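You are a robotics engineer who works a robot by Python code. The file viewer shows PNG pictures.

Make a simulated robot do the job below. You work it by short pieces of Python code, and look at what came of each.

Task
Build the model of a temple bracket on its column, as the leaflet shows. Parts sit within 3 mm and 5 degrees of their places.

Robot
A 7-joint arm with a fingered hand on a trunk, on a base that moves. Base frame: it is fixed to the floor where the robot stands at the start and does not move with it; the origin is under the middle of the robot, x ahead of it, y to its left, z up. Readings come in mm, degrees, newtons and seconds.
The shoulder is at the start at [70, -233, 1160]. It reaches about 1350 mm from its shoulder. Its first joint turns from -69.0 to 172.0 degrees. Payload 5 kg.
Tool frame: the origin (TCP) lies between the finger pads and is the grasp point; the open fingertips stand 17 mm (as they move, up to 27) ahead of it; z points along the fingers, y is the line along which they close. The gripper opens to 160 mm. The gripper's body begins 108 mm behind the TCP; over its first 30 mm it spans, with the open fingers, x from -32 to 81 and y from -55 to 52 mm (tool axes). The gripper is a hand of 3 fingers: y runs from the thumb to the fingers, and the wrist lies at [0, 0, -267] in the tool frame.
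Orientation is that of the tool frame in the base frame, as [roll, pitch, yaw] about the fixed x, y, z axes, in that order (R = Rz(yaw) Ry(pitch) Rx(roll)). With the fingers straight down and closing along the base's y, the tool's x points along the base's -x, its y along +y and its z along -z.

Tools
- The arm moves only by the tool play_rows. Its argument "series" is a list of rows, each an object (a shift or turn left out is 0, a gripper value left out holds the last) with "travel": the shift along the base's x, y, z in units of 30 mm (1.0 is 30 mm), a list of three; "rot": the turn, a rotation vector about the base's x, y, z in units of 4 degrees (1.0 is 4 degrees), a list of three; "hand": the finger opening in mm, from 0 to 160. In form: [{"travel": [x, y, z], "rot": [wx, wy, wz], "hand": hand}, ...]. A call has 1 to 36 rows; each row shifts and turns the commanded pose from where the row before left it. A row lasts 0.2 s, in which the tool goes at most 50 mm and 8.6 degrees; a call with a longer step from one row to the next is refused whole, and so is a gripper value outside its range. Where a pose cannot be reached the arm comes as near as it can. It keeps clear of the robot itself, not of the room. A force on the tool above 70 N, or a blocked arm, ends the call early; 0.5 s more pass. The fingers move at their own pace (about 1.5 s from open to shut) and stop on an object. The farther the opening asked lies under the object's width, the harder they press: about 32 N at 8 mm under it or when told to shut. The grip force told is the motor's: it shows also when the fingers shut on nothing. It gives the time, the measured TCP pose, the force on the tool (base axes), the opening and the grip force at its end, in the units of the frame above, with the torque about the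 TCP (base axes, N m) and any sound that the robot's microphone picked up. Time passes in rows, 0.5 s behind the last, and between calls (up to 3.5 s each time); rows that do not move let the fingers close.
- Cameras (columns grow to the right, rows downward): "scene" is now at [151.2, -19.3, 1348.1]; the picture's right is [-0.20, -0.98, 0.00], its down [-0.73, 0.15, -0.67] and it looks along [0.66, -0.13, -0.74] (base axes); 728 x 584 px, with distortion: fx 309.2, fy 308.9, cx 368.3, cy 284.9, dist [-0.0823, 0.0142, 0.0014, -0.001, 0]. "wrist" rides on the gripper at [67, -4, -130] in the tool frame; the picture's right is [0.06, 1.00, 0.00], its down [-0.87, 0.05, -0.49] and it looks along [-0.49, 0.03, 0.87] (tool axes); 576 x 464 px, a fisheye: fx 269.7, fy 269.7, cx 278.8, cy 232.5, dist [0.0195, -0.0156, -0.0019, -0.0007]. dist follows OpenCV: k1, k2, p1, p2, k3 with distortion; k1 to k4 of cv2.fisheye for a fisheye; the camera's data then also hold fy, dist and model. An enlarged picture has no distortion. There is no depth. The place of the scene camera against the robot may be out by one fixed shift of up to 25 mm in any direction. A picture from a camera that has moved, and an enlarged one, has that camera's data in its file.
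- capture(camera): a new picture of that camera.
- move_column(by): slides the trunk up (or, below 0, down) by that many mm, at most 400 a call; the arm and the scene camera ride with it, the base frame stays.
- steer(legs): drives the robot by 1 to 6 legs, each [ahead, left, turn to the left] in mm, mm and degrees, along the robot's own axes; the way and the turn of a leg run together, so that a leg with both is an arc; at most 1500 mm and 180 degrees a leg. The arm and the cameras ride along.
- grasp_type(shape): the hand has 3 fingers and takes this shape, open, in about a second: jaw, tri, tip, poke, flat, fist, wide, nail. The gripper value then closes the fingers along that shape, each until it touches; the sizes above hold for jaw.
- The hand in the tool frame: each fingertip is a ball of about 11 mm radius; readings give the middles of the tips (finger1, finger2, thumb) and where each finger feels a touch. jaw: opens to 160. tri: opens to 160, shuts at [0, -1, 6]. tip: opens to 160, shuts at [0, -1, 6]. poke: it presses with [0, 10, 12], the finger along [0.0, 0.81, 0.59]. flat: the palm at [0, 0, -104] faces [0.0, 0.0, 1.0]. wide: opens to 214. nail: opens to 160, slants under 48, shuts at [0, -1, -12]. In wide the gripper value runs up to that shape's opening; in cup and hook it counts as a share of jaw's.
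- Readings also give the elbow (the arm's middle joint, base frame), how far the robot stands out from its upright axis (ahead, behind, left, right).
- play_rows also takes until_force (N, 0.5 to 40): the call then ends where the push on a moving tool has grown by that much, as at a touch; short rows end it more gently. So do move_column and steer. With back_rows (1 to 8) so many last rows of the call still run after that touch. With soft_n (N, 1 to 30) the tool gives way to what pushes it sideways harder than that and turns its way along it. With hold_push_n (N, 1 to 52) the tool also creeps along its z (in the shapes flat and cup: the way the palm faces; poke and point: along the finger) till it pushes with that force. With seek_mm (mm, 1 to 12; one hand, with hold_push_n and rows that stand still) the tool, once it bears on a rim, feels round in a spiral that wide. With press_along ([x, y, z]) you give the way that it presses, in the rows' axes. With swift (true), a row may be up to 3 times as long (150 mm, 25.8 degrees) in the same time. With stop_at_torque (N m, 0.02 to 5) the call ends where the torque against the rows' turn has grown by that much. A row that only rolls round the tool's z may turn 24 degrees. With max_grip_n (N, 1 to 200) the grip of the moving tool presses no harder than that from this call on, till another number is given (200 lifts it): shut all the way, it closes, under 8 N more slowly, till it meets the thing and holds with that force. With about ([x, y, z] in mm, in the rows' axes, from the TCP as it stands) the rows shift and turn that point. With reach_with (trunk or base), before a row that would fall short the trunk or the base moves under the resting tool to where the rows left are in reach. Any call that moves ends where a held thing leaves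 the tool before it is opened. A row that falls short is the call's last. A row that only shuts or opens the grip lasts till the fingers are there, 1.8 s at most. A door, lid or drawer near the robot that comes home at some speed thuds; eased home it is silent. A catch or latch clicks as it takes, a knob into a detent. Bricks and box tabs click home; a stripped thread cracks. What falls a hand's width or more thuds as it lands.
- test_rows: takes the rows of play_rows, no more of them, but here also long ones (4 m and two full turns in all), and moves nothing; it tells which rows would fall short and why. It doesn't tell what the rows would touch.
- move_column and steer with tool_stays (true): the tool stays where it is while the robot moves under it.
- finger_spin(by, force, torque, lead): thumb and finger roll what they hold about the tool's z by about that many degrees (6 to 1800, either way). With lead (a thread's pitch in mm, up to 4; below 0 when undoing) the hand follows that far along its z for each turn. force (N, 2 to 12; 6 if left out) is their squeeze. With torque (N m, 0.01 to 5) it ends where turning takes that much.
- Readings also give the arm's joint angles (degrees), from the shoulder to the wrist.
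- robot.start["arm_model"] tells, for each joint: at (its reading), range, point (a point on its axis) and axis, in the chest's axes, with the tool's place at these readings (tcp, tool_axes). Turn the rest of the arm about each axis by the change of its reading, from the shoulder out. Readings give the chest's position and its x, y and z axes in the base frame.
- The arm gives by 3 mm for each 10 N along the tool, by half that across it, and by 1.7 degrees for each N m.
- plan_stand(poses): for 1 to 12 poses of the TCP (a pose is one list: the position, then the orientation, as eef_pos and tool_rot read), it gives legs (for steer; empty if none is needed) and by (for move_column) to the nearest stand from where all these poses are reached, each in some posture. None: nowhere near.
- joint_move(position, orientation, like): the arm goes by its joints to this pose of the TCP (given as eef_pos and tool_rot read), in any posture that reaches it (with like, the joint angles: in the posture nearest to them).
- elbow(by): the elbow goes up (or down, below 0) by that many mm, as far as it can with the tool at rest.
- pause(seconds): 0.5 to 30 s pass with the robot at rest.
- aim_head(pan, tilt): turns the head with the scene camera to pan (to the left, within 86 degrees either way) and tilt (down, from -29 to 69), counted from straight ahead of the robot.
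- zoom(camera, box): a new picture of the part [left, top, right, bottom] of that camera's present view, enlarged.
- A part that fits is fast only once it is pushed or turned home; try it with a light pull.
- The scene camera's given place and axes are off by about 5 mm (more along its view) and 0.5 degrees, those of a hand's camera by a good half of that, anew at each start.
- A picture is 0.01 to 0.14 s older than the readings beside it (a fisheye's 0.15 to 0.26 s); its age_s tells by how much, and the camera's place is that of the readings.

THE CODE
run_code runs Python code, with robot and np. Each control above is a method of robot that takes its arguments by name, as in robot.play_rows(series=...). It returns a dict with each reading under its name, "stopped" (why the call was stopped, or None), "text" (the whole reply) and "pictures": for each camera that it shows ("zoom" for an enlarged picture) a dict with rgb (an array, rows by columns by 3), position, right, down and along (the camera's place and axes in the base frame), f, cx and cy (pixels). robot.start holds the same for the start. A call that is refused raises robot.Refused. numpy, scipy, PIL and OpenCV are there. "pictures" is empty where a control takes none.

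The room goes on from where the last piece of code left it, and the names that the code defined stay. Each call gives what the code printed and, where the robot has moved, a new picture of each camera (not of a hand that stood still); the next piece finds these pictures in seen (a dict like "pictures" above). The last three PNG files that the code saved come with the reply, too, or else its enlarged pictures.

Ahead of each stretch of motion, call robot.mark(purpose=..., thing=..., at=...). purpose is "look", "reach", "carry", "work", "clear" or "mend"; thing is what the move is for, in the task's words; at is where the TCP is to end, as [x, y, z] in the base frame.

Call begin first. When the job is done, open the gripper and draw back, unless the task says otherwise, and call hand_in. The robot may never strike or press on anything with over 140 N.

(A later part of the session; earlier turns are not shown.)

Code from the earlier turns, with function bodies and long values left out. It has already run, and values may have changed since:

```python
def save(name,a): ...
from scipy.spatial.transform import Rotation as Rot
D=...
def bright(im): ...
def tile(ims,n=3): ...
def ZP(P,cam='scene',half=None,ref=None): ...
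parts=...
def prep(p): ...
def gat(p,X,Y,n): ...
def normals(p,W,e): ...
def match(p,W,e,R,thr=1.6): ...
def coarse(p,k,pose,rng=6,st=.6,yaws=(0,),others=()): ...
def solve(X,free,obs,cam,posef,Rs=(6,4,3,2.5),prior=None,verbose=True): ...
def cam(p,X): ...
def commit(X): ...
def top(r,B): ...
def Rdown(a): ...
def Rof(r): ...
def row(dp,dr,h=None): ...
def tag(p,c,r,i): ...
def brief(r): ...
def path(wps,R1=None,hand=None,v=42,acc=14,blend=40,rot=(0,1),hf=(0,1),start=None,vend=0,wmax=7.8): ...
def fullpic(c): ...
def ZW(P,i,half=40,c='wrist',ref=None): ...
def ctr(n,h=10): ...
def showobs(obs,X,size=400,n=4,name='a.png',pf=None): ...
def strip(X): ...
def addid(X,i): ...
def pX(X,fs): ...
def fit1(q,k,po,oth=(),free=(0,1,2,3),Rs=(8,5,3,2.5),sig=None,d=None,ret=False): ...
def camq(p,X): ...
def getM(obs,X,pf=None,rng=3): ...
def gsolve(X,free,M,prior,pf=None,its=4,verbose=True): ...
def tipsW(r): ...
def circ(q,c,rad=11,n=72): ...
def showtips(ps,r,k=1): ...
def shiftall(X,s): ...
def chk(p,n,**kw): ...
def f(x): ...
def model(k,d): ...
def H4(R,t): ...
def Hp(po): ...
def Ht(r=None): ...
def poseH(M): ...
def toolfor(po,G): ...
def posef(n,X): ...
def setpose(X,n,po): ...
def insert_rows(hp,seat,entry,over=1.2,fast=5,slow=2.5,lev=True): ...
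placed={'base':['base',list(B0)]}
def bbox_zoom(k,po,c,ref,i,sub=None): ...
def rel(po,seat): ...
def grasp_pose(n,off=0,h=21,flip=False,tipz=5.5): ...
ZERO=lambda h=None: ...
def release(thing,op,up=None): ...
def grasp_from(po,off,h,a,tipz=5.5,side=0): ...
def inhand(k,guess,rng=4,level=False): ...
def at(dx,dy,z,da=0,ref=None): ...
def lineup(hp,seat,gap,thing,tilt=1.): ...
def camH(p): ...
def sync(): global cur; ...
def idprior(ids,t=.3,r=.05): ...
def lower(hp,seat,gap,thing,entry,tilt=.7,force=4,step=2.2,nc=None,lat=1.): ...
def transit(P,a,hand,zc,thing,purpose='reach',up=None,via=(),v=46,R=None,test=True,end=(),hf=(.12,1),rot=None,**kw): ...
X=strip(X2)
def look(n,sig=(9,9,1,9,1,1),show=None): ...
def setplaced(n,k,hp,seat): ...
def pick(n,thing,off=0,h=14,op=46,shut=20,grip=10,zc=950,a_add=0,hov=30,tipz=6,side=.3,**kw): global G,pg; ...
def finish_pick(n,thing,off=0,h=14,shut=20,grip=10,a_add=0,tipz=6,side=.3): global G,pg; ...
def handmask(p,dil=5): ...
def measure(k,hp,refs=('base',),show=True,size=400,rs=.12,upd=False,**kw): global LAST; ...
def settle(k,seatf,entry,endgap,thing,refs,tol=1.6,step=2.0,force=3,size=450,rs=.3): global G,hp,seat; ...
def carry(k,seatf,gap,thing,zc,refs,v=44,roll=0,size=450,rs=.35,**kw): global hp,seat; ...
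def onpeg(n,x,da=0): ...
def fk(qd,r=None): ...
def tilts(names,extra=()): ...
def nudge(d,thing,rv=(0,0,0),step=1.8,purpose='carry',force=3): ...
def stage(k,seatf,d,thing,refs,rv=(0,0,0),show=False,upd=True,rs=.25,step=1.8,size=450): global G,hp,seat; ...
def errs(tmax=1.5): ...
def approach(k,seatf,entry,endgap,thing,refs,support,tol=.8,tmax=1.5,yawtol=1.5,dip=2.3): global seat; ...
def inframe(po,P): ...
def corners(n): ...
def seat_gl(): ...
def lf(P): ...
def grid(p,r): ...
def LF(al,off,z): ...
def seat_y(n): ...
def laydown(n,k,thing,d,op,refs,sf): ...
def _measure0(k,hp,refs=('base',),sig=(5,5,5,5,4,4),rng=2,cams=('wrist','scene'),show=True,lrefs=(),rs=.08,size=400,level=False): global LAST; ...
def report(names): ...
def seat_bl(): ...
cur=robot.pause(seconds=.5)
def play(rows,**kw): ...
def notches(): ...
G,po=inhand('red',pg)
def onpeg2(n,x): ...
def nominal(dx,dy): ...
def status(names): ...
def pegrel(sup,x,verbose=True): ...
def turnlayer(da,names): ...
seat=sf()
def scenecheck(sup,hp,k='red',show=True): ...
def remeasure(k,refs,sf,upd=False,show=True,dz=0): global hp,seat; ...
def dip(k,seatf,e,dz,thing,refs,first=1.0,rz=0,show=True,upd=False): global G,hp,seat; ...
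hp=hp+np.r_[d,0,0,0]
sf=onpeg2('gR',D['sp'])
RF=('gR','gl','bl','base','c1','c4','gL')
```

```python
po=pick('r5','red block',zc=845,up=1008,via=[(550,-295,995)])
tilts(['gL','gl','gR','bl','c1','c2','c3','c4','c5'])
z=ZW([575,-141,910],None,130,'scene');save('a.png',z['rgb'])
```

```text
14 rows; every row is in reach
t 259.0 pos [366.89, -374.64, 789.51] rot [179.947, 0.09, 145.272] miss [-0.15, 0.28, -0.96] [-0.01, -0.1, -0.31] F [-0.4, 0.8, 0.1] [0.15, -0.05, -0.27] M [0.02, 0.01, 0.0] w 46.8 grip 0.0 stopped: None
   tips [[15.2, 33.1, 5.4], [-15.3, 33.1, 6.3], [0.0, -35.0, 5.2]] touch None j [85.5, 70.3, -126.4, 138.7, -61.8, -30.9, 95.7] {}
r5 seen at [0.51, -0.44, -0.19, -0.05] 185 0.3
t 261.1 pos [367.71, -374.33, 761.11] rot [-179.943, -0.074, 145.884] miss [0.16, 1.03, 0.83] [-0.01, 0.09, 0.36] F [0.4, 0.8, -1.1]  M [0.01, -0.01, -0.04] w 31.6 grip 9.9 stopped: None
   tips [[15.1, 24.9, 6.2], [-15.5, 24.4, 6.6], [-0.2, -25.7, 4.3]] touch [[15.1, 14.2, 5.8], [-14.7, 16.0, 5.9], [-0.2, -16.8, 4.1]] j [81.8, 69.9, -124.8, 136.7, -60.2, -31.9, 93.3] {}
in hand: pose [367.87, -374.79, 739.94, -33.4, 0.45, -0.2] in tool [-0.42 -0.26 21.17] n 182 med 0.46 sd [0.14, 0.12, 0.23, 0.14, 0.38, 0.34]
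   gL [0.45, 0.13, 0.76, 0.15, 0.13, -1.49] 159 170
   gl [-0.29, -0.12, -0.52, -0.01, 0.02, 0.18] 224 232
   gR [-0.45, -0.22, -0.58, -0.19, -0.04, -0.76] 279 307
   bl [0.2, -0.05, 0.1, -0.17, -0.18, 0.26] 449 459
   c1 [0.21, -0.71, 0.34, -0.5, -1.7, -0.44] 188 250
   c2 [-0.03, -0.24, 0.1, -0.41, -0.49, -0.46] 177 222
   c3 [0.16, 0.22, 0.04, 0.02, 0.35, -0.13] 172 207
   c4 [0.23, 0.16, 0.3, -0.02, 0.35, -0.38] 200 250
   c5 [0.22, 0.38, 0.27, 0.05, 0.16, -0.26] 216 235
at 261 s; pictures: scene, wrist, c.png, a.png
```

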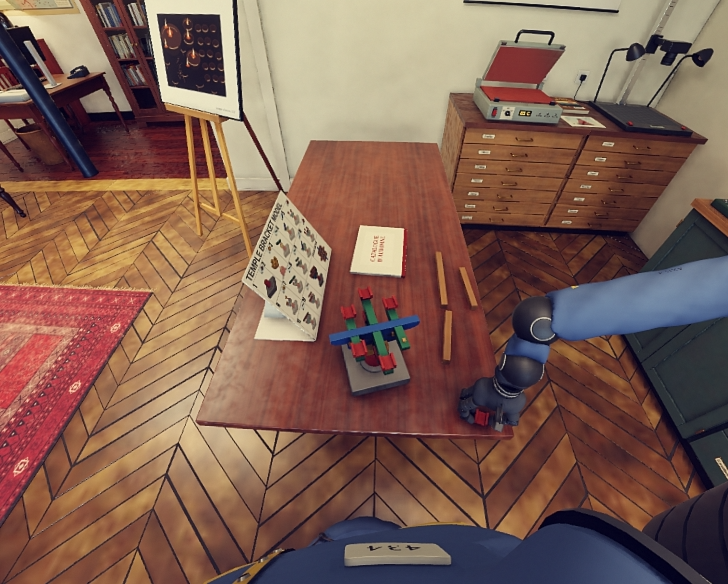

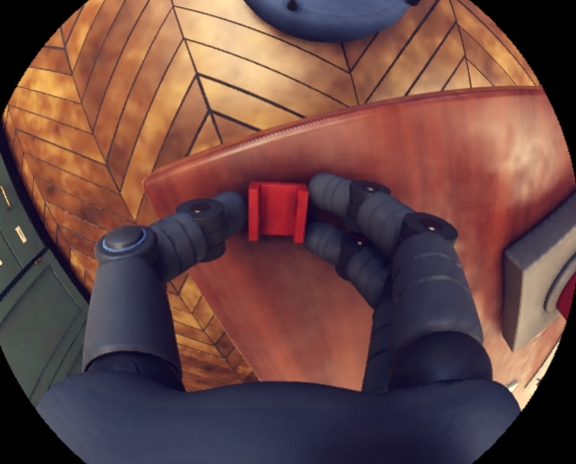

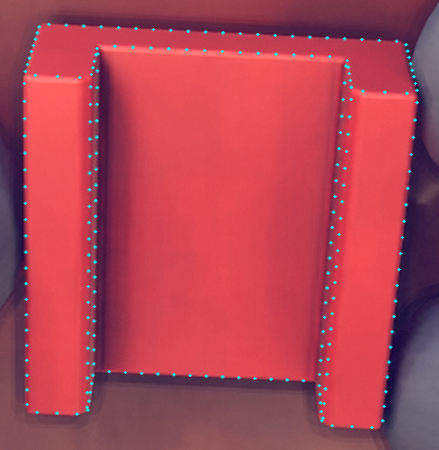

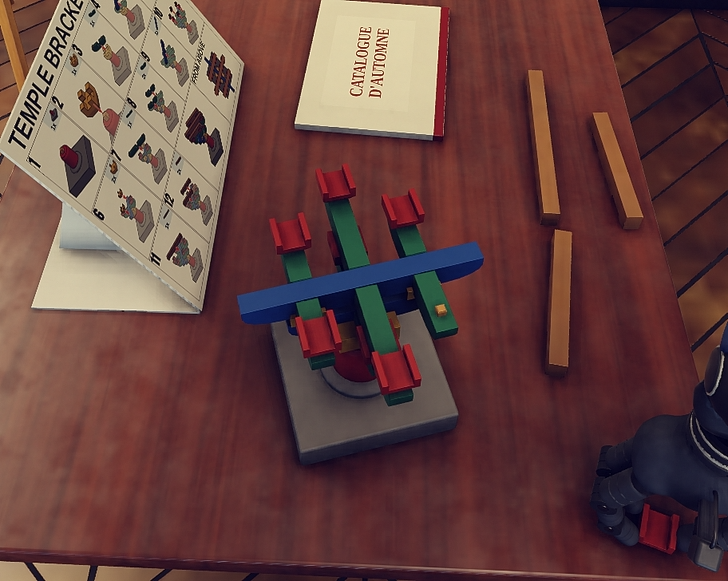

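```python
sf=onpeg2('gR',-D['sp']);RF=('gR','gl','bl','base','c5','c3','c2','gL')
carry('red',sf,13.5,'red block',993,RF,up=850,via=[(480,-300,985)])
remeasure('red',RF,sf);pegrel('gR',-D['sp']);scenecheck('gR',hp,show=False);status(['gl','gL','gR','bl'])
```

```text
13 rows; every row is in reach
t 264.2 pos [523.9, -198.7, 961.04] rot [-179.589, -0.209, -177.572] miss [-1.29, -0.16, -0.8] [0.1, -0.06, -0.58] F [-0.1, -1.5, 0.1] [0.0, 0.01, -0.23] M [-0.03, 0.0, 0.03] w 29.8 grip 10.0 stopped: None
   tips [[15.1, 24.9, 6.2], [-15.5, 24.4, 6.6], [-0.2, -25.7, 4.3]] touch [[15.1, 15.2, 6.3], [-15.5, 16.3, 5.7], [0.3, -17.4, 3.9]] j [105.6, 42.6, -118.1, 135.4, -70.4, -4.0, 86.8] {}
pose [525.43, -200.28, 940.64, 3.22, -0.95, -0.35] sd [0.18, 0.13, 0.22, 0.14, 0.33, 0.33]
  views H/w:184:0.83 RgR/w:135:0.47 Rgl/w:152:0.27 Rbl/w:129:0.58 Rbase/w:69:1.27 Rc5/w:230:0.71 Rc3/w:187:0.53 Rc2/w:124:0.71 RgL/w:65:0.59 H/s:172:0.50 RgR/s:99:0.48 Rgl/s:219:0.21 Rbl/s:319:0.28 Rbase/s:102:0.29 Rc5/s:43:0.57 Rc3/s:207:0.40 Rc2/s:217:0.52 RgL/s:172:0.18 wrist err [1.15, -0.32, 0.19, -0.13, 0.1, -0.12]
  refs moved {'gR': [-0.2, -0.16, -0.17], 'gl': [-0.51, -0.11, -0.06], 'bl': [0.2, -0.01, -0.1], 'c5': [0.49, 0.14, -0.0], 'c3': [0.16, -0.24, -0.15], 'c2': [-0.26, -0.02, -0.26], 'gL': [-0.68, -0.04, -0.01]}
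  off its place (model axes) [0.06, -1.31, 13.49] yaw -0.34 tilt [-0.95, -0.35]
pose [525.36, -200.14, 940.57, 3.39, -0.14, -0.08] sd [0.16, 0.11, 0.22, 0.14, 0.2, 0.2]
  views H/w:163:0.67 RgR/w:136:0.48 Rgl/w:150:0.21 Rbl/w:129:0.51 Rbase/w:68:1.22 Rc5/w:231:0.77 Rc3/w:188:0.57 Rc2/w:120:0.56 RgL/w:65:0.54 H/s:171:0.46 RgR/s:97:0.42 Rgl/s:221:0.19 Rbl/s:318:0.25 Rbase/s:104:0.33 Rc5/s:46:0.44 Rc3/s:207:0.40 Rc2/s:220:0.46 RgL/s:169:0.20 wrist err [1.09, -0.36, 0.22, -0.13, 0.08, -0.1]
  refs moved {'gR': [-0.03, 0.03, 0.02], 'gl': [-0.08, -0.03, 0.01], 'bl': [0.0, -0.01, 0.02], 'c5': [0.03, 0.03, 0.01], 'c3': [-0.04, -0.01, 0.02], 'c2': [-0.09, -0.05, -0.04], 'gL': [-0.07, -0.02, -0.01]}
  off its place (model axes) [-0.01, -1.17, 13.42] yaw -0.16 tilt [-0.14, -0.08]
  gR [578.9, -195.57, 901.43, -176.41, -0.07, -0.46] far end down 0.46 deg sd [0.29, 0.32, 0.31, 0.1, 0.75, 0.36] | block off peg [0.1, -1.37] gap 13.11
  scene alone: support moved [ 0.08 -0.17 -0.13] block moved [-0.25 -0.1   0.03] 173 0.3
   gl in base frame [-0.22 -0.1 ] yaw -0.02;   gL in base frame [-1.46 53.83] yaw 0.72;   gR in base frame [  1.23 -54.54] yaw 0.79;   bl in base frame [-0.05  0.15] yaw 1.23;
at 264 s; pictures: scene, wrist, a.png
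```

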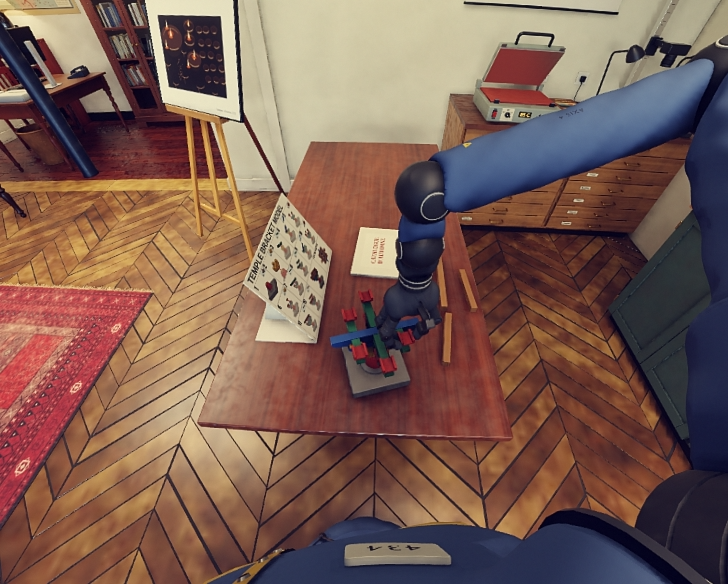

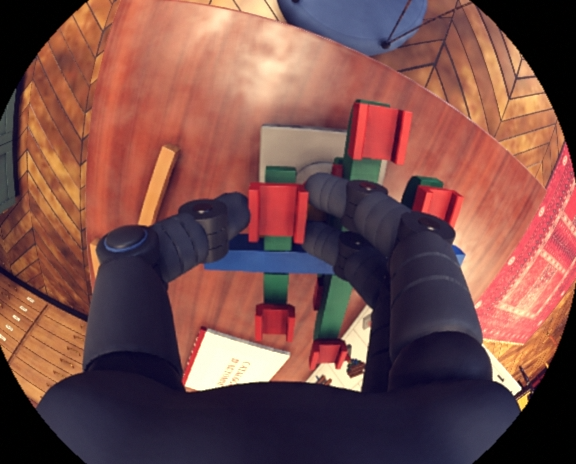

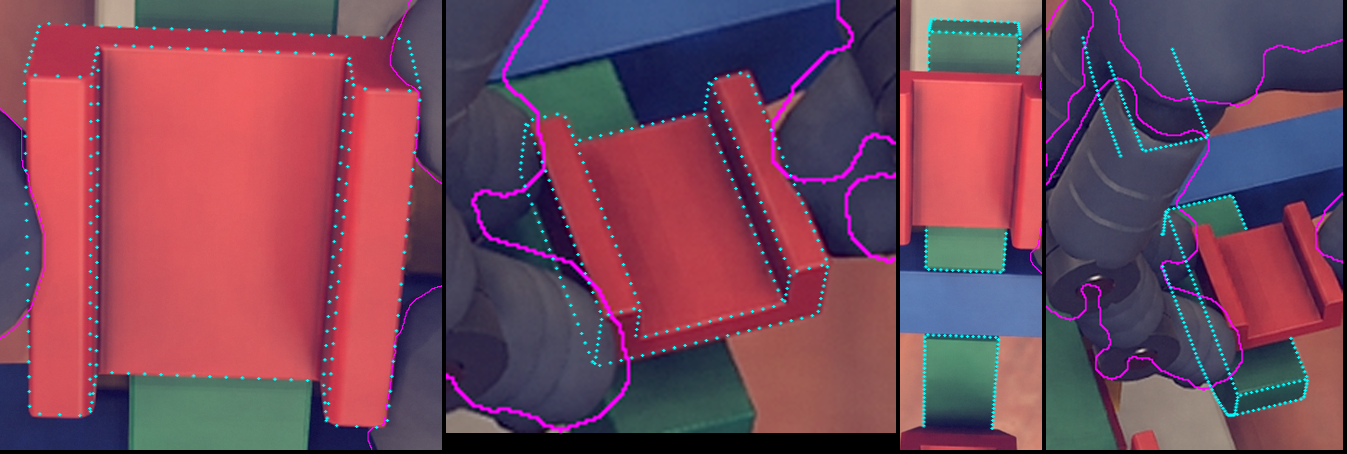

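```python
dip('red',sf,[.25,1.2],4.4,'red block',RF,first=2.2,rz=0,upd=True)
pegrel('gR',-D['sp']);scenecheck('gR',hp,show=False);
```

```text
t 265.4 pos [525.01, -197.87, 957.2] rot [-179.64, -0.249, -177.641] miss [0.86, -0.37, 0.56] [0.05, 0.04, -0.07] F [0.1, -0.5, -0.9] [-0.32, 0.29, -0.11] M [0.02, 0.04, -0.03] w 29.8 grip 10.0 stopped: None
   tips [[15.1, 24.9, 6.2], [-15.5, 24.4, 6.6], [-0.2, -25.7, 4.3]] touch [[15.3, 14.6, 5.8], [-14.5, 15.4, 6.3], [-0.1, -16.9, 4.1]] j [105.2, 42.4, -118.1, 135.1, -70.2, -4.4, 86.7] {}
pose [526.09, -198.69, 937.03, 3.43, -0.19, -0.11] sd [0.15, 0.11, 0.22, 0.14, 0.2, 0.2]
  views H/w:169:0.89 RgR/w:138:0.55 Rgl/w:144:0.20 Rbl/w:133:0.49 Rbase/w:71:1.03 Rc5/w:223:0.65 Rc3/w:180:0.47 Rc2/w:115:0.49 RgL/w:65:0.57 H/s:173:0.35 RgR/s:96:0.47 Rgl/s:212:0.22 Rbl/s:314:0.26 Rbase/s:105:0.36 Rc3/s:208:0.40 Rc2/s:216:0.44 RgL/s:168:0.21 wrist err [0.46, -0.05, 0.42, -0.08, -0.0, 0.0]
  refs moved {'gR': [0.01, 0.12, 0.07], 'gl': [-0.05, -0.02, 0.02], 'bl': [-0.02, -0.05, 0.03], 'c5': [-0.0, 0.16, 0.09], 'c3': [0.04, 0.01, 0.06], 'c2': [-0.09, -0.1, -0.01], 'gL': [-0.1, -0.07, -0.01]}
  off its place (model axes) [0.77, 0.2, 9.9] yaw -0.20 tilt [-0.19, -0.11]
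  gR [578.93, -195.45, 901.35, -176.33, -0.01, -0.57] far end down 0.57 deg sd [0.28, 0.32, 0.29, 0.1, 0.76, 0.33] | block off peg [0.83, -0.02] gap 9.59
  scene alone: support moved [-0.03 -0.17 -0.09] block moved [-0.02  0.16 -0.01] 173 0.36
at 265 s; pictures: scene, wrist, a.png
```

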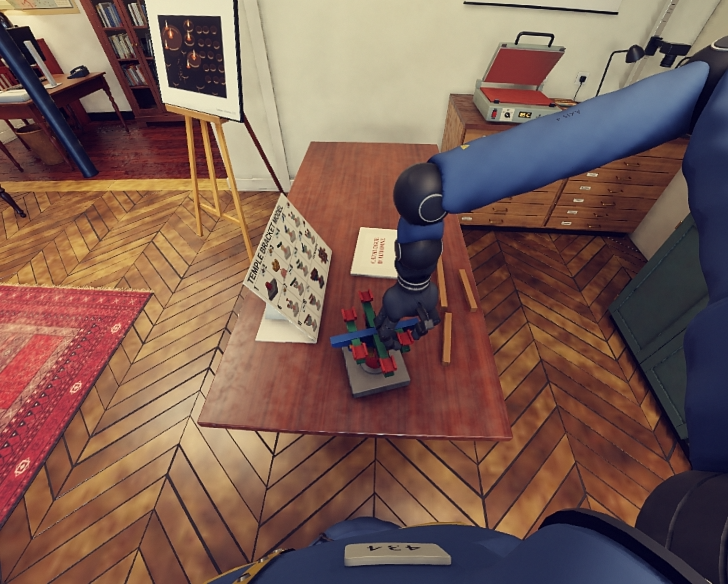

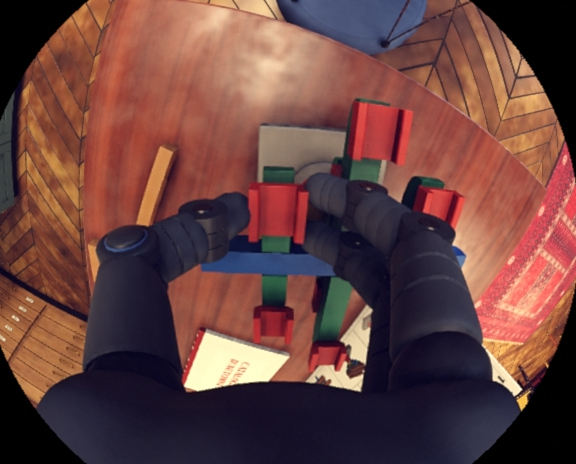

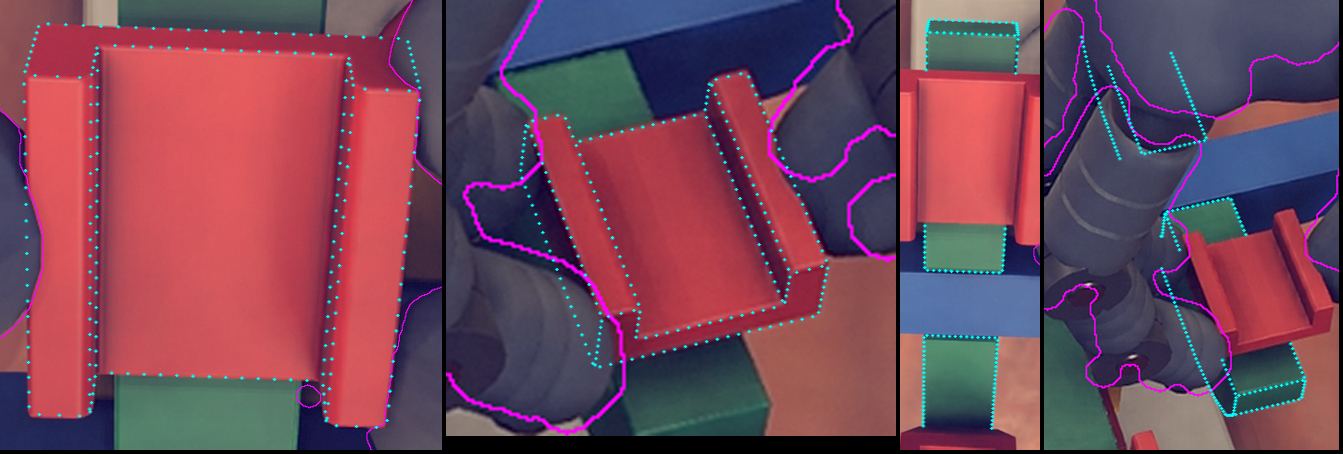

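```python
dip('red',sf,[-.35,0.05],5.4,'red block',RF,first=1.8)
pegrel('gR',-D['sp']);tilts(['gR','bl'],[('red',hp)]);
```

```text
t 266.8 pos [526.36, -197.88, 951.63] rot [-179.655, -0.309, -177.499] miss [1.7, -0.06, -0.17] [0.01, 0.06, 0.14] F [0.6, 0.0, 0.1] [-0.58, -0.35, 0.11] M [-0.01, 0.01, 0.01] w 29.8 grip 9.8 stopped: None
   tips [[15.1, 24.9, 6.2], [-15.5, 24.4, 6.6], [-0.2, -25.7, 4.3]] touch [[14.5, 14.9, 5.4], [-14.6, 16.0, 6.4], [-0.3, -17.1, 4.0]] j [104.6, 42.4, -118.3, 134.8, -70.1, -4.9, 86.5] {}
pose [526.1, -198.91, 931.26, 3.33, -0.21, -0.07] sd [0.15, 0.1, 0.21, 0.13, 0.2, 0.2]
  views H/w:174:0.64 RgR/w:141:0.53 Rgl/w:144:0.16 Rbl/w:149:0.52 Rbase/w:70:0.99 Rc5/w:217:0.61 Rc3/w:179:0.49 Rc2/w:117:0.53 RgL/w:64:0.57 H/s:172:0.29 RgR/s:100:0.45 Rgl/s:204:0.19 Rbl/s:328:0.30 Rbase/s:103:0.34 Rc3/s:209:0.38 Rc2/s:221:0.35 RgL/s:171:0.22 wrist err [-0.95, -0.12, 0.45, -0.07, -0.01, -0.11]
  refs moved {'gR': [0.12, -0.05, 0.37], 'gl': [0.01, -0.02, 0.04], 'bl': [0.0, -0.02, 0.06], 'c5': [0.0, 0.32, 0.33], 'c3': [0.03, -0.06, 0.01], 'c2': [-0.02, -0.11, 0.06], 'gL': [-0.03, -0.02, 0.06]}
  off its place (model axes) [0.77, -0.03, 4.13] yaw -0.30 tilt [-0.21, -0.07]
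  gR [579.05, -195.55, 901.27, -175.95, 0.07, -0.68] far end down 0.68 deg sd [0.29, 0.34, 0.29, 0.1, 0.79, 0.34] | block off peg [0.63, 0.25] gap 3.86
   gR [-0.11, -0.15, -0.2, 0.04, -0.8, -0.4] 85 104
   bl [0.18, 0.04, -0.03, 0.01, -0.06, 0.25] 298 328
at 267 s; pictures: scene, wrist, a.png
```

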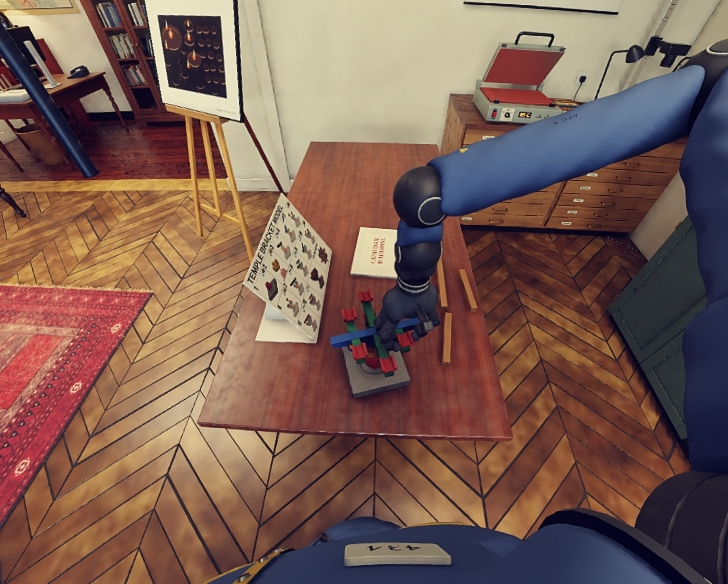

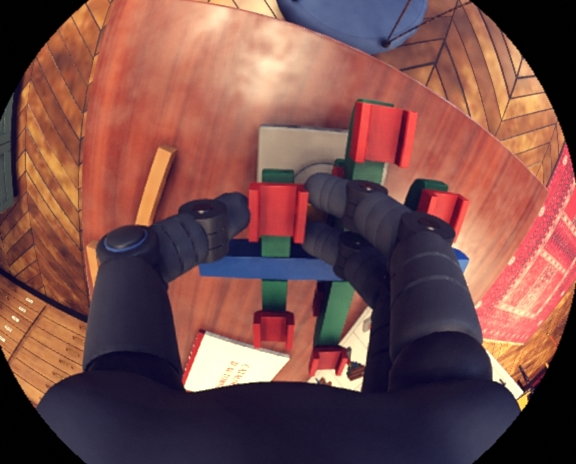

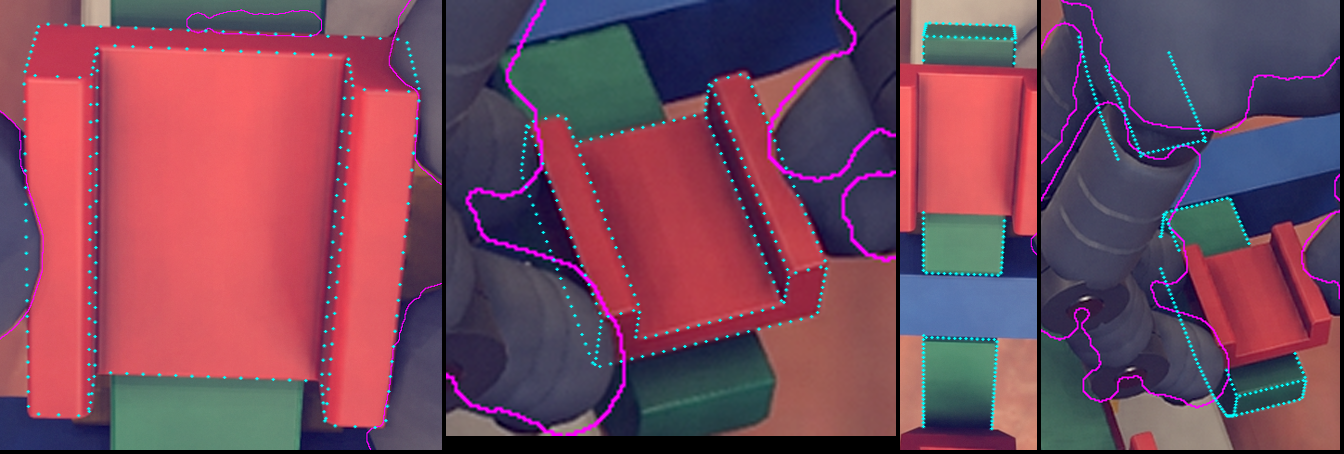

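```python
g=laydown('c6','red','red block',np.array([-.5,.8,-1.3]),42,RF,sf)
pegrel('gR',-D['sp']);status(['gl','gL','gR','bl','c1','c2','c3','c4','c5','c6'])
print({n:parts[n] for n in('ml','m1','m2')})
```

```text
t 268.1 pos [524.17, -197.58, 950.28] rot [-179.64, -0.172, -177.569] miss [-1.69, -0.5, -0.05] [-0.01, -0.14, -0.07] F [0.0, 0.1, -0.1]  M [-0.02, -0.02, -0.02] w 41.9 grip 0.0 stopped: None
   tips [[14.9, 30.7, 7.0], [-14.5, 30.7, 6.4], [-0.4, -32.9, 4.9]] touch None j [104.4, 42.3, -118.3, 134.9, -70.0, -5.2, 86.6] {}
pose [525.74, -198.83, 927.19, 3.41, 0.27, -0.16] sd [0.16, 0.12, 0.2, 0.13, 0.32, 0.31]
  views H/w:207:0.75 RgR/w:141:0.47 Rgl/w:149:0.21 Rbl/w:167:0.49 Rbase/w:69:0.86 Rc5/w:222:0.85 Rc3/w:170:0.59 Rc2/w:101:0.58 RgL/w:61:0.56 H/s:213:0.31 RgR/s:129:0.37 Rgl/s:201:0.18 Rbl/s:311:0.26 Rbase/s:104:0.35 Rc3/s:207:0.37 Rc2/s:222:0.35 RgL/s:168:0.22 wrist err [0.76, -0.12, 0.5, -0.07, 0.07, -0.08]
  refs moved {'gR': [0.07, -0.05, 0.18], 'gl': [-0.01, -0.01, 0.05], 'bl': [-0.0, -0.02, 0.09], 'c5': [0.16, 0.22, 0.01], 'c3': [0.0, -0.09, -0.01], 'c2': [-0.1, -0.12, 0.06], 'gL': [-0.06, -0.0, 0.09]}
  off its place (model axes) [0.34, 0.29, 0.07] yaw -0.40 tilt [0.27, -0.16]
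  gR [579.1, -195.62, 901.43, -176.17, 0.21, -0.46] far end down 0.46 deg sd [0.29, 0.26, 0.28, 0.1, 0.6, 0.33] | block off peg [0.3, 0.22] gap -0.16
   gl in base frame [-0.28 -0.12] yaw 0.05;   gL in base frame [-1.62 53.77] yaw 0.79;   gR in base frame [  1.32 -54.47] yaw 1.04;   bl in base frame [-0.07  0.09] yaw 1.35;   c1 in base frame [52.71 54.42] yaw 0.75;   c2 in base frame [-55.29  52.9 ] yaw 0.14;   c3 in base frame [-101.99   -0.01] yaw 0.02;   c4 in base frame [102.22  -0.1 ] yaw 0.28;   c5 in base frame [ 56.72 -53.15] yaw 0.58;   c6 in base frame [-52.31 -55.17] yaw 0.64;
{'ml': ['ml', [np.float64(854.8182770063825), np.float64(-445.5707108556753), np.float64(740.4659302578201), np.float64(-15.825732426473534)]], 'm1': ['ms', [np.float64(793.7302979457173), np.float64(-521.2976639979429), np.float64(740.4659302578201), np.float64(-9.75023436324617)]], 'm2': ['ms', [np.float64(619.9647679411848), np.float64(-378.9526627702867), np.float64(740.4659302578201), np.float64(-23.05758861901839)]]}
at 268 s; pictures: scene, wrist, a.png
```

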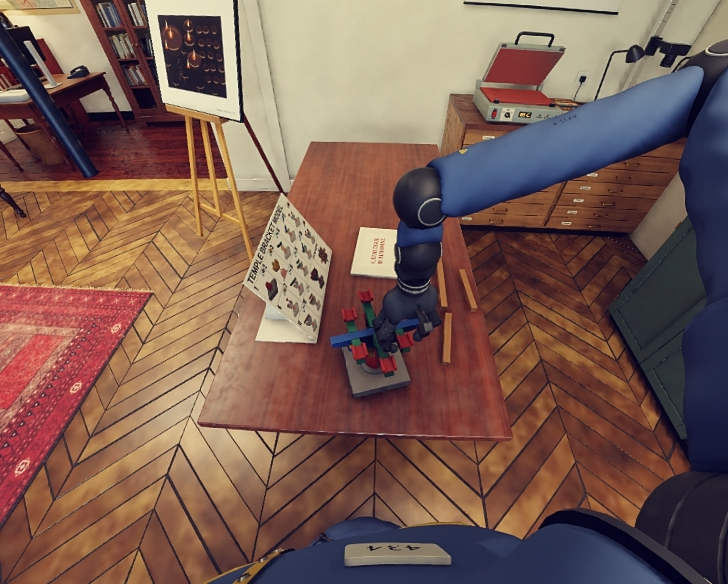

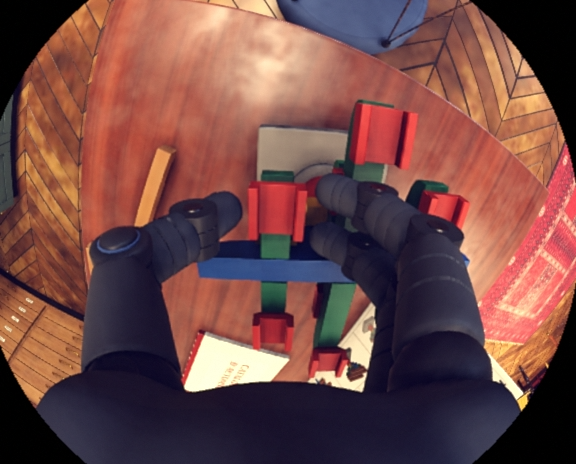

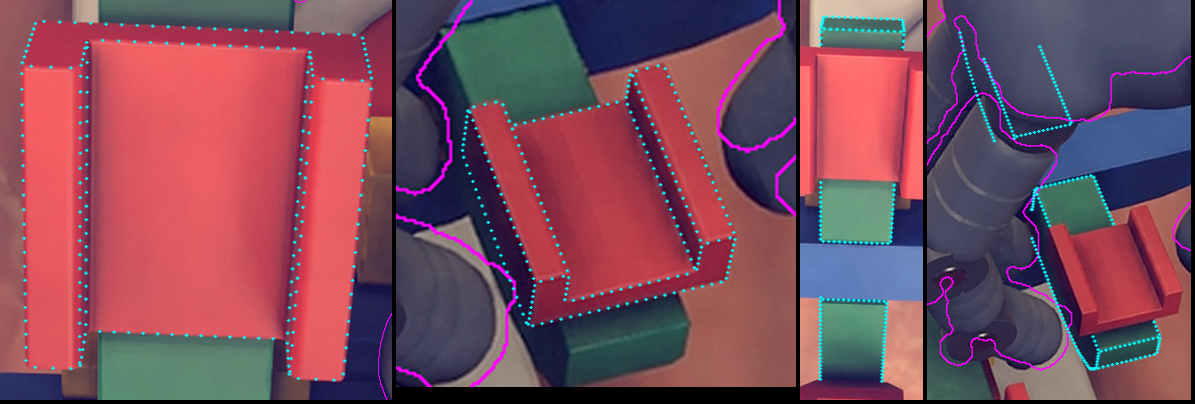

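```python
k,po=parts['ml'];P=grasp_from(po,0,15,po[3],tipz=6,side=.3)
transit(P+[0,0,32],po[3],40,880,'long brown beam',up=1008,via=[(640,-290,1000)])
pg=look('ml',show='b.png')
tilts(['gL','gl','gR','bl','c1','c2','c3','c4','c5','c6'])
z=ZW([575,-141,910],None,130,'scene');save('a.png',z['rgb'])
```

```text
16 rows; every row is in reach
t 271.8 pos [855.66, -443.95, 793.7] rot [-179.815, 0.005, 164.523] miss [0.76, 1.33, 0.23] [-0.18, 0.05, 0.35] F [0.5, 0.1, -0.2] [-0.07, -0.02, 0.22] M [-0.03, 0.02, -0.01] w 40.3 grip 0.1 stopped: None
   tips [[14.9, 30.7, 7.0], [-14.9, 30.7, 5.6], [0.0, -32.3, 5.8]] touch None j [92.1, 42.1, -123.6, 76.5, -58.9, 8.2, 51.7] {}
ml seen at [1.35, 0.3, 0.16, -0.01] 91 0.32
   gL [-0.16, 0.1, -0.26, 0.03, 0.18, 0.2] 148 160
   gl [-0.15, -0.0, -0.32, 0.0, 0.11, 0.27] 219 227
   gR [-0.24, -0.09, -0.37, -0.02, -0.01, -0.51] 194 213
   bl [0.19, 0.07, 0.07, -0.12, -0.22, 0.32] 444 457
   c1 [0.16, -0.69, 0.27, -0.47, -1.91, -0.47] 190 249
   c2 [0.08, -0.21, 0.22, -0.18, -0.62, -0.36] 176 222
   c3 [0.07, 0.27, -0.03, 0.11, 0.28, -0.32] 177 208
   c4 [0.23, 0.22, 0.3, -0.07, 0.21, -0.35] 206 249
   c5 [-0.11, 0.04, -0.13, 0.2, 0.28, -0.6] 216 235
   c6 [0.12, 0.02, 0.06, -0.03, 0.07, -0.42] 203 222
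at 272 s; pictures: scene, wrist, b.png, a.png
```

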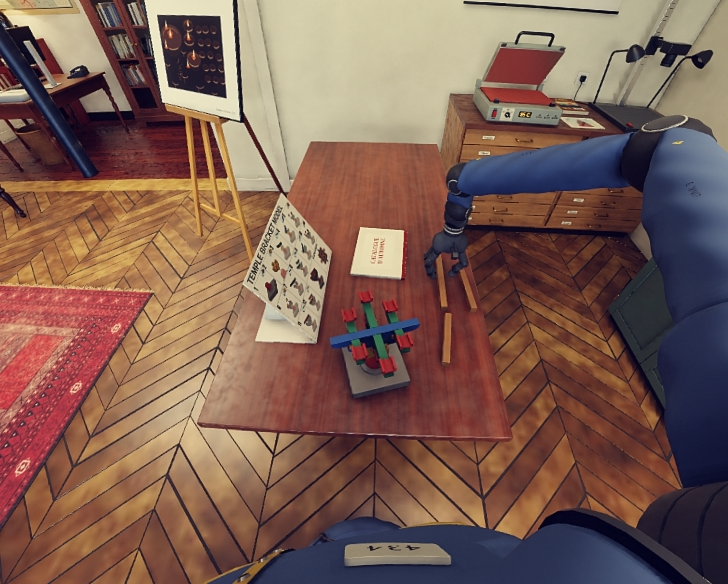

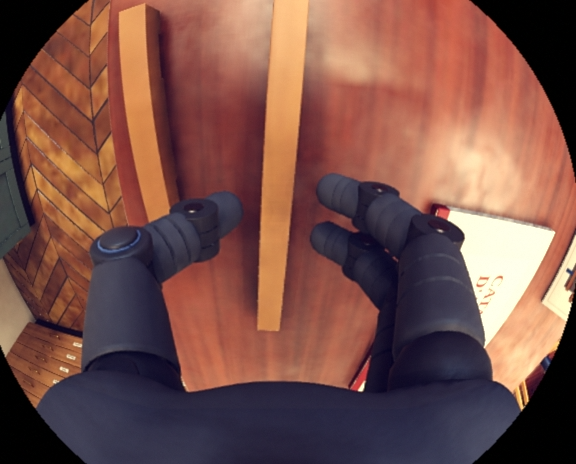

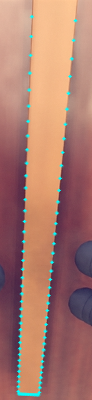

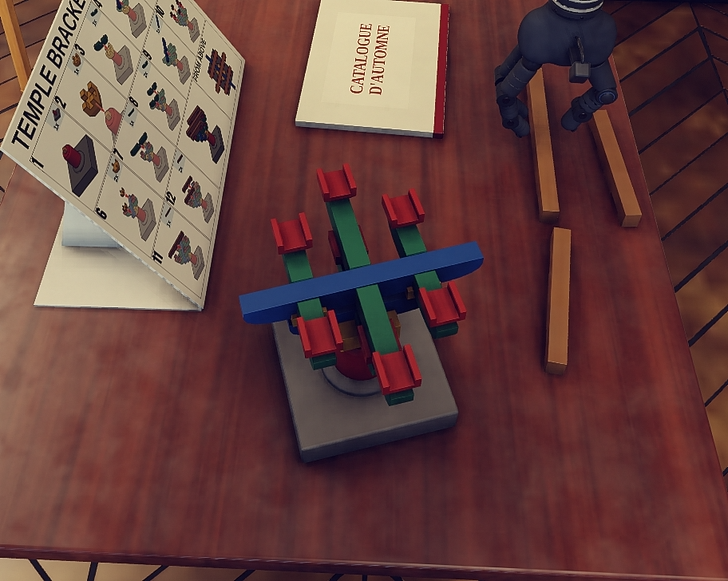

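```python
a=robot.zoom(camera='scene',box=[290,275,335,345])['pictures']['zoom']['rgb'];save('a.png',bright(a))
a=robot.zoom(camera='scene',box=[298,232,338,285])['pictures']['zoom']['rgb'];save('b.png',bright(a))
a=robot.zoom(camera='scene',box=[425,245,495,315])['pictures']['zoom']['rgb'];save('c.png',bright(a))
```

```text
at 272 s; pictures: a.png, b.png, c.png
```

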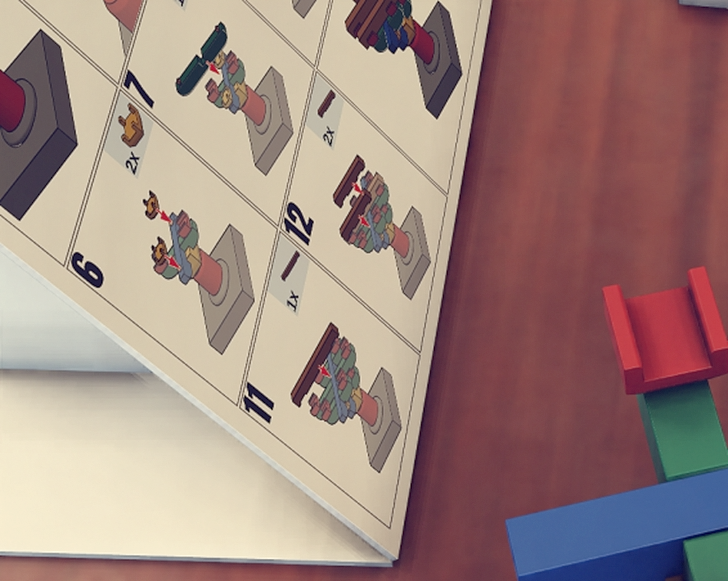

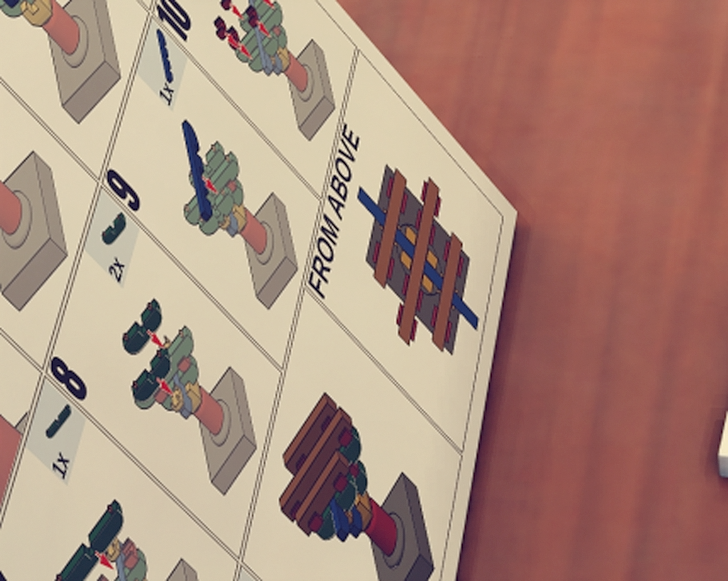

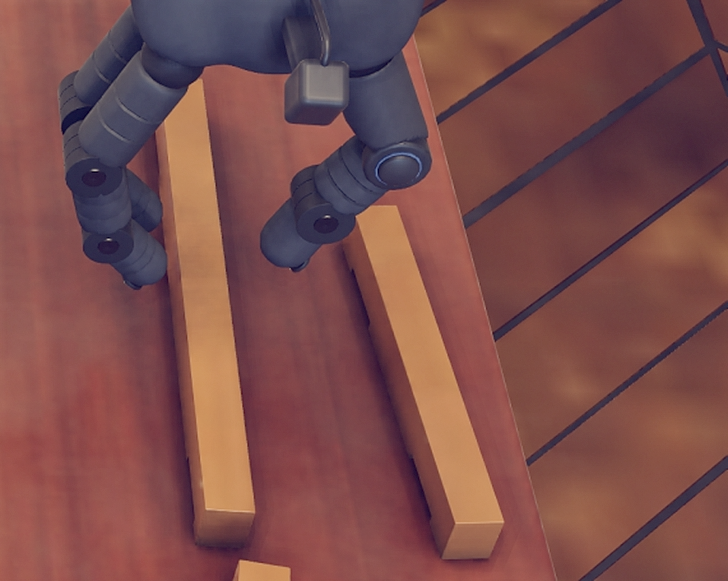

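```python
po=finish_pick('ml','long brown beam',0,15,8,20)
print(G)
```

```text
ml seen at [1.35, 0.3, 0.16, -0.01] 91 0.33
t 274.8 pos [856.71, -446.39, 762.16] rot [-179.881, -0.119, 164.029] miss [0.46, -1.41, 0.54] [-0.08, 0.15, -0.14] F [0.4, -0.7, 0.2]  M [0.01, 0.01, 0.0] w 17.6 grip 19.8 stopped: None
   tips [[14.8, 18.2, 6.3], [-15.5, 17.9, 5.9], [-0.2, -19.7, 4.0]] touch [[15.0, 9.8, 5.6], [-15.0, 10.0, 6.2], [-0.6, -9.2, 4.0]] j [89.3, 41.3, -123.2, 74.2, -57.3, 7.7, 51.3] {}
in hand: pose [856.92, -446.01, 741.55, -15.33, -0.2, -0.25] in tool [-0.14  0.47 20.61] n 78 med 0.51 sd [3.58, 1.39, 1.37, 0.14, 2.59, 1.11]
[[-1.    0.01  0.01 -0.14]
 [ 0.01  1.    0.    0.47]
 [-0.01  0.   -1.   20.61]
 [ 0.    0.    0.    1.  ]]
at 275 s; pictures: scene, wrist, c.png
```

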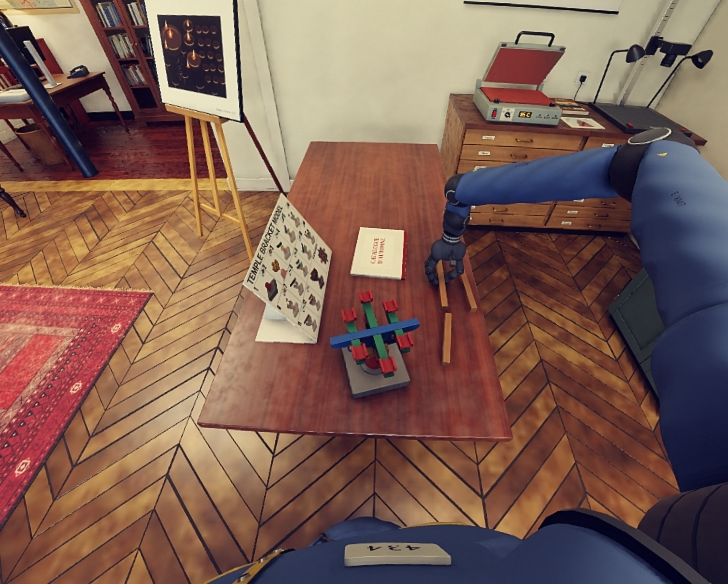

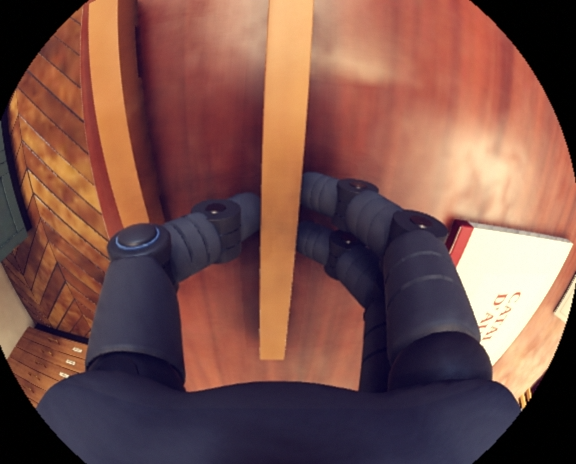

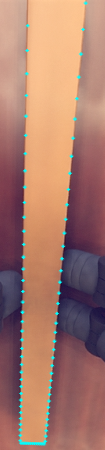

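```python
def tablefit(k,po):
    """a gripped part still lying flat on the table: both cameras, level"""
    qs=[]
    for c in('wrist','scene'):
        qs.append(camq(bbox_zoom(k,po,c,fullpic(c),None),X))
    p0=list(po[:4]);p0[2]=X['T']
    a,I=fit1(qs[1],k,p0,free=(0,1,3),Rs=(8,5,3),sig=[3,3,1,3,1,1],ret=True)
    b,I2=fit1(qs[0],k,list(a[:4]),free=(0,1,2,3),Rs=(8,5,3),sig=[1,3,1,3,1,1],ret=True)
    print('scene',np.round(a[:4],2),I['n'],round(I['med'],2),'wrist',np.round(b[:4],2),I2['n'],round(I2['med'],2))
    b[4:]=0;return np.linalg.inv(Ht())@Hp(b)
G=tablefit('ml',po);print(G[:3,3])
def onreds(a,b):
    def f():
        A,B=np.array(placed[a][1]),np.array(placed[b][1]);m=(A+B)/2
        return np.array([m[0],m[1],927.25+D['rF']-D['mD'],np.degrees(np.arctan2(B[1]-A[1],B[0]-A[0]))])
    return f
sf=onreds('c3','c4');print(sf());RF=('c3','c4','bl','base','c1','c2','c5','c6')
carry('ml',sf,20,'long brown beam',1010,RF,up=985,v=40)
```

```text
scene [ 856.9  -446.58  740.47  -15.14] 160 0.39 wrist [ 857.35 -446.01  741.44  -15.31] 79 0.56
[-0.55  0.58 20.71]
[ 575.44 -141.25  935.41    2.74]
19 rows; every row is in reach
t 279.9 pos [575.24, -141.04, 977.06] rot [-179.727, 0.066, -177.901] miss [0.28, 0.77, 0.94] [-0.15, -0.19, 0.02] F [0.1, 0.3, 0.0] [0.34, 0.22, -0.89] M [0.0, 0.0, 0.03] w 17.2 grip 20.1 stopped: None
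   tips [[14.8, 18.2, 6.3], [-15.5, 17.9, 5.9], [-0.2, -19.7, 4.0]] touch [[14.6, 9.0, 6.0], [-14.7, 9.3, 5.8], [0.1, -10.3, 4.3]] j [105.2, 35.8, -114.8, 128.7, -70.6, -0.3, 88.1] {}
pose [574.31, -141.39, 956.93, 2.76, -1.24, 0.23] sd [0.61, 0.27, 0.75, 0.09, 0.63, 0.26]
  views H/w:80:0.32 Rc3/w:68:0.57 Rc4/w:73:0.54 Rbl/w:291:0.22 Rbase/w:30:0.31 Rc1/w:23:0.33 Rc2/w:169:0.61 Rc5/w:63:0.41 Rc6/w:190:1.21 H/s:149:0.13 Rc3/s:87:0.30 Rbl/s:384:0.15 Rbase/s:101:0.33 Rc1/s:131:0.28 Rc2/s:221:0.27 Rc5/s:47:0.27 Rc6/s:219:0.42 wrist err [0.06, -0.38, -0.65, -0.0, 0.13, -0.0]
  refs moved {'c3': [0.21, 0.08, 0.33], 'c4': [0.25, 0.19, 0.04], 'bl': [0.04, -0.02, 0.07], 'c1': [0.09, 0.04, 0.27], 'c2': [0.07, -0.06, 0.09], 'c5': [-0.21, -0.09, 0.2], 'c6': [0.01, -0.03, 0.02]}
  off its place (model axes) [-1.38, -0.21, 21.53] yaw -0.01 tilt [-1.24, 0.23]
at 280 s; pictures: scene, wrist, a.png
```

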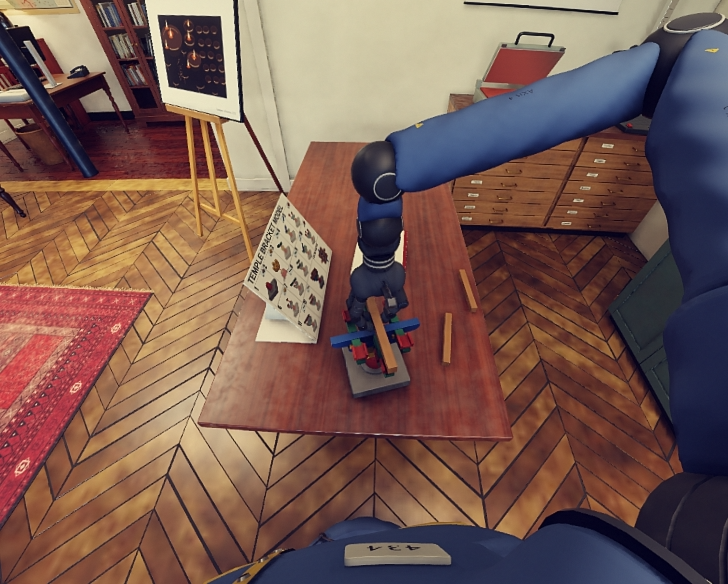

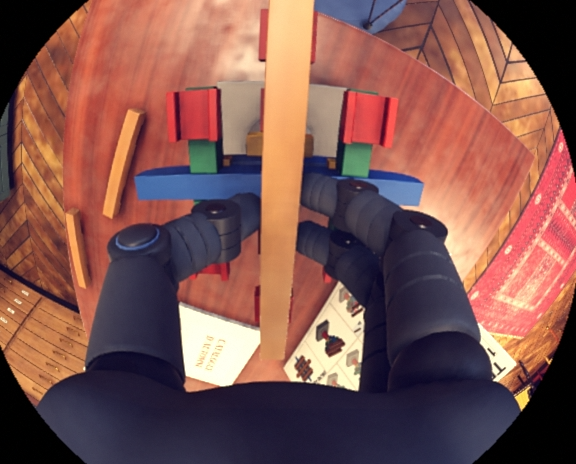

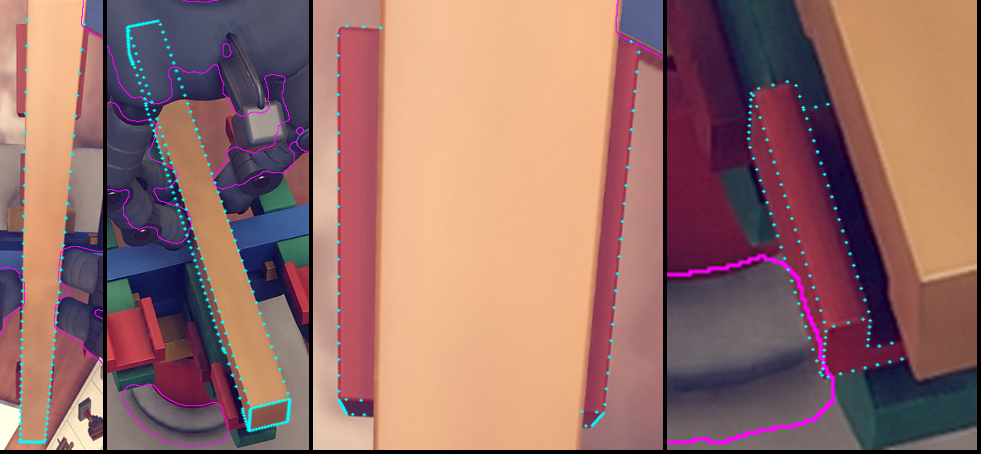

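```python
def bstage(k,sf,d,rv,thing,refs,step=2.5,show=True,upd=True,first=None):
    """lower a beam; rv (degrees, base axes) about the beam's own origin"""
    global hp,seat
    H0=Hp(hp);Rr=Rot.from_rotvec(np.radians(rv)).as_matrix();arm_=np.array(cur['eef_pos'])-hp[:3];dd=np.array(d)+Rr@arm_-arm_
    robot.mark(purpose='carry',thing=thing,at=(np.array(cur['eef_pos'])+dd).tolist())
    n=max(1,int(np.ceil(abs(dd[2])/step)));m=n if first is None else min(first,n)
    play([row([*(dd[:2]/m if i<m else (0,0)),dd[2]/n],np.radians(rv)/m if i<m else [0,0,0]) for i in range(n)],until_force=3)
    guess=np.array(poseH(H4(Rr@H0[:3,:3],H0[:3,3]+d)))
    hp=measure(k,guess,refs=refs,rs=.2,upd=upd,show=show,size=450,rng=2.5,sig=(3,3,.5,3,1,.5));seat=sf();rel(hp,seat)
bstage('ml',sf,[1.1,.25,-8.6],[.7,-.1,0],'long brown beam',RF,step=3)
status(['c3','c4'])
```

```text
t 281.0 pos [576.45, -141.86, 966.91] rot [179.051, 0.025, -177.962] miss [0.15, -0.82, -1.55] [0.52, 0.19, -0.06] F [0.1, -0.3, -1.1] [-0.3, 0.24, -0.91] M [-0.01, -0.03, 0.01] w 17.5 grip 19.4 stopped: None
   tips [[14.8, 18.2, 6.3], [-15.5, 17.9, 5.9], [-0.2, -19.7, 4.0]] touch [[15.4, 10.3, 6.4], [-15.6, 10.0, 4.7], [0.2, -10.4, 3.9]] j [105.1, 36.5, -115.4, 128.6, -69.1, -0.8, 87.2] {}
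pose [574.75, -141.1, 948.21, 2.69, -0.27, 0.23] sd [0.4, 0.23, 0.4, 0.09, 0.54, 0.21]
  views H/w:80:0.35 Rc3/w:90:0.52 Rc4/w:80:0.46 Rbl/w:272:0.23 Rbase/w:30:0.30 Rc1/w:35:0.52 Rc2/w:167:0.73 Rc5/w:80:0.56 Rc6/w:189:1.32 H/s:145:0.07 Rc3/s:113:0.39 Rc4/s:31:0.76 Rbl/s:385:0.16 Rbase/s:105:0.33 Rc1/s:136:0.29 Rc2/s:222:0.27 Rc5/s:54:0.24 Rc6/s:219:0.36 wrist err [-0.22, 1.05, -0.69, -0.24, 0.06, 0.08]
  refs moved {'c3': [0.04, -0.01, -0.02], 'c4': [0.04, -0.07, -0.02], 'bl': [0.0, 0.01, -0.02], 'c1': [0.08, 0.0, 0.07], 'c2': [-0.02, 0.03, 0.0], 'c5': [-0.05, -0.04, 0.11], 'c6': [0.01, -0.02, 0.0]}
  off its place (model axes) [-0.96, 0.1, 12.8] yaw -0.07 tilt [-0.27, 0.23]
   c3 in base frame [-101.74    0.05] yaw 0.33;   c4 in base frame [102.52   0.01] yaw 0.31;
at 281 s; pictures: scene, wrist, a.png
```

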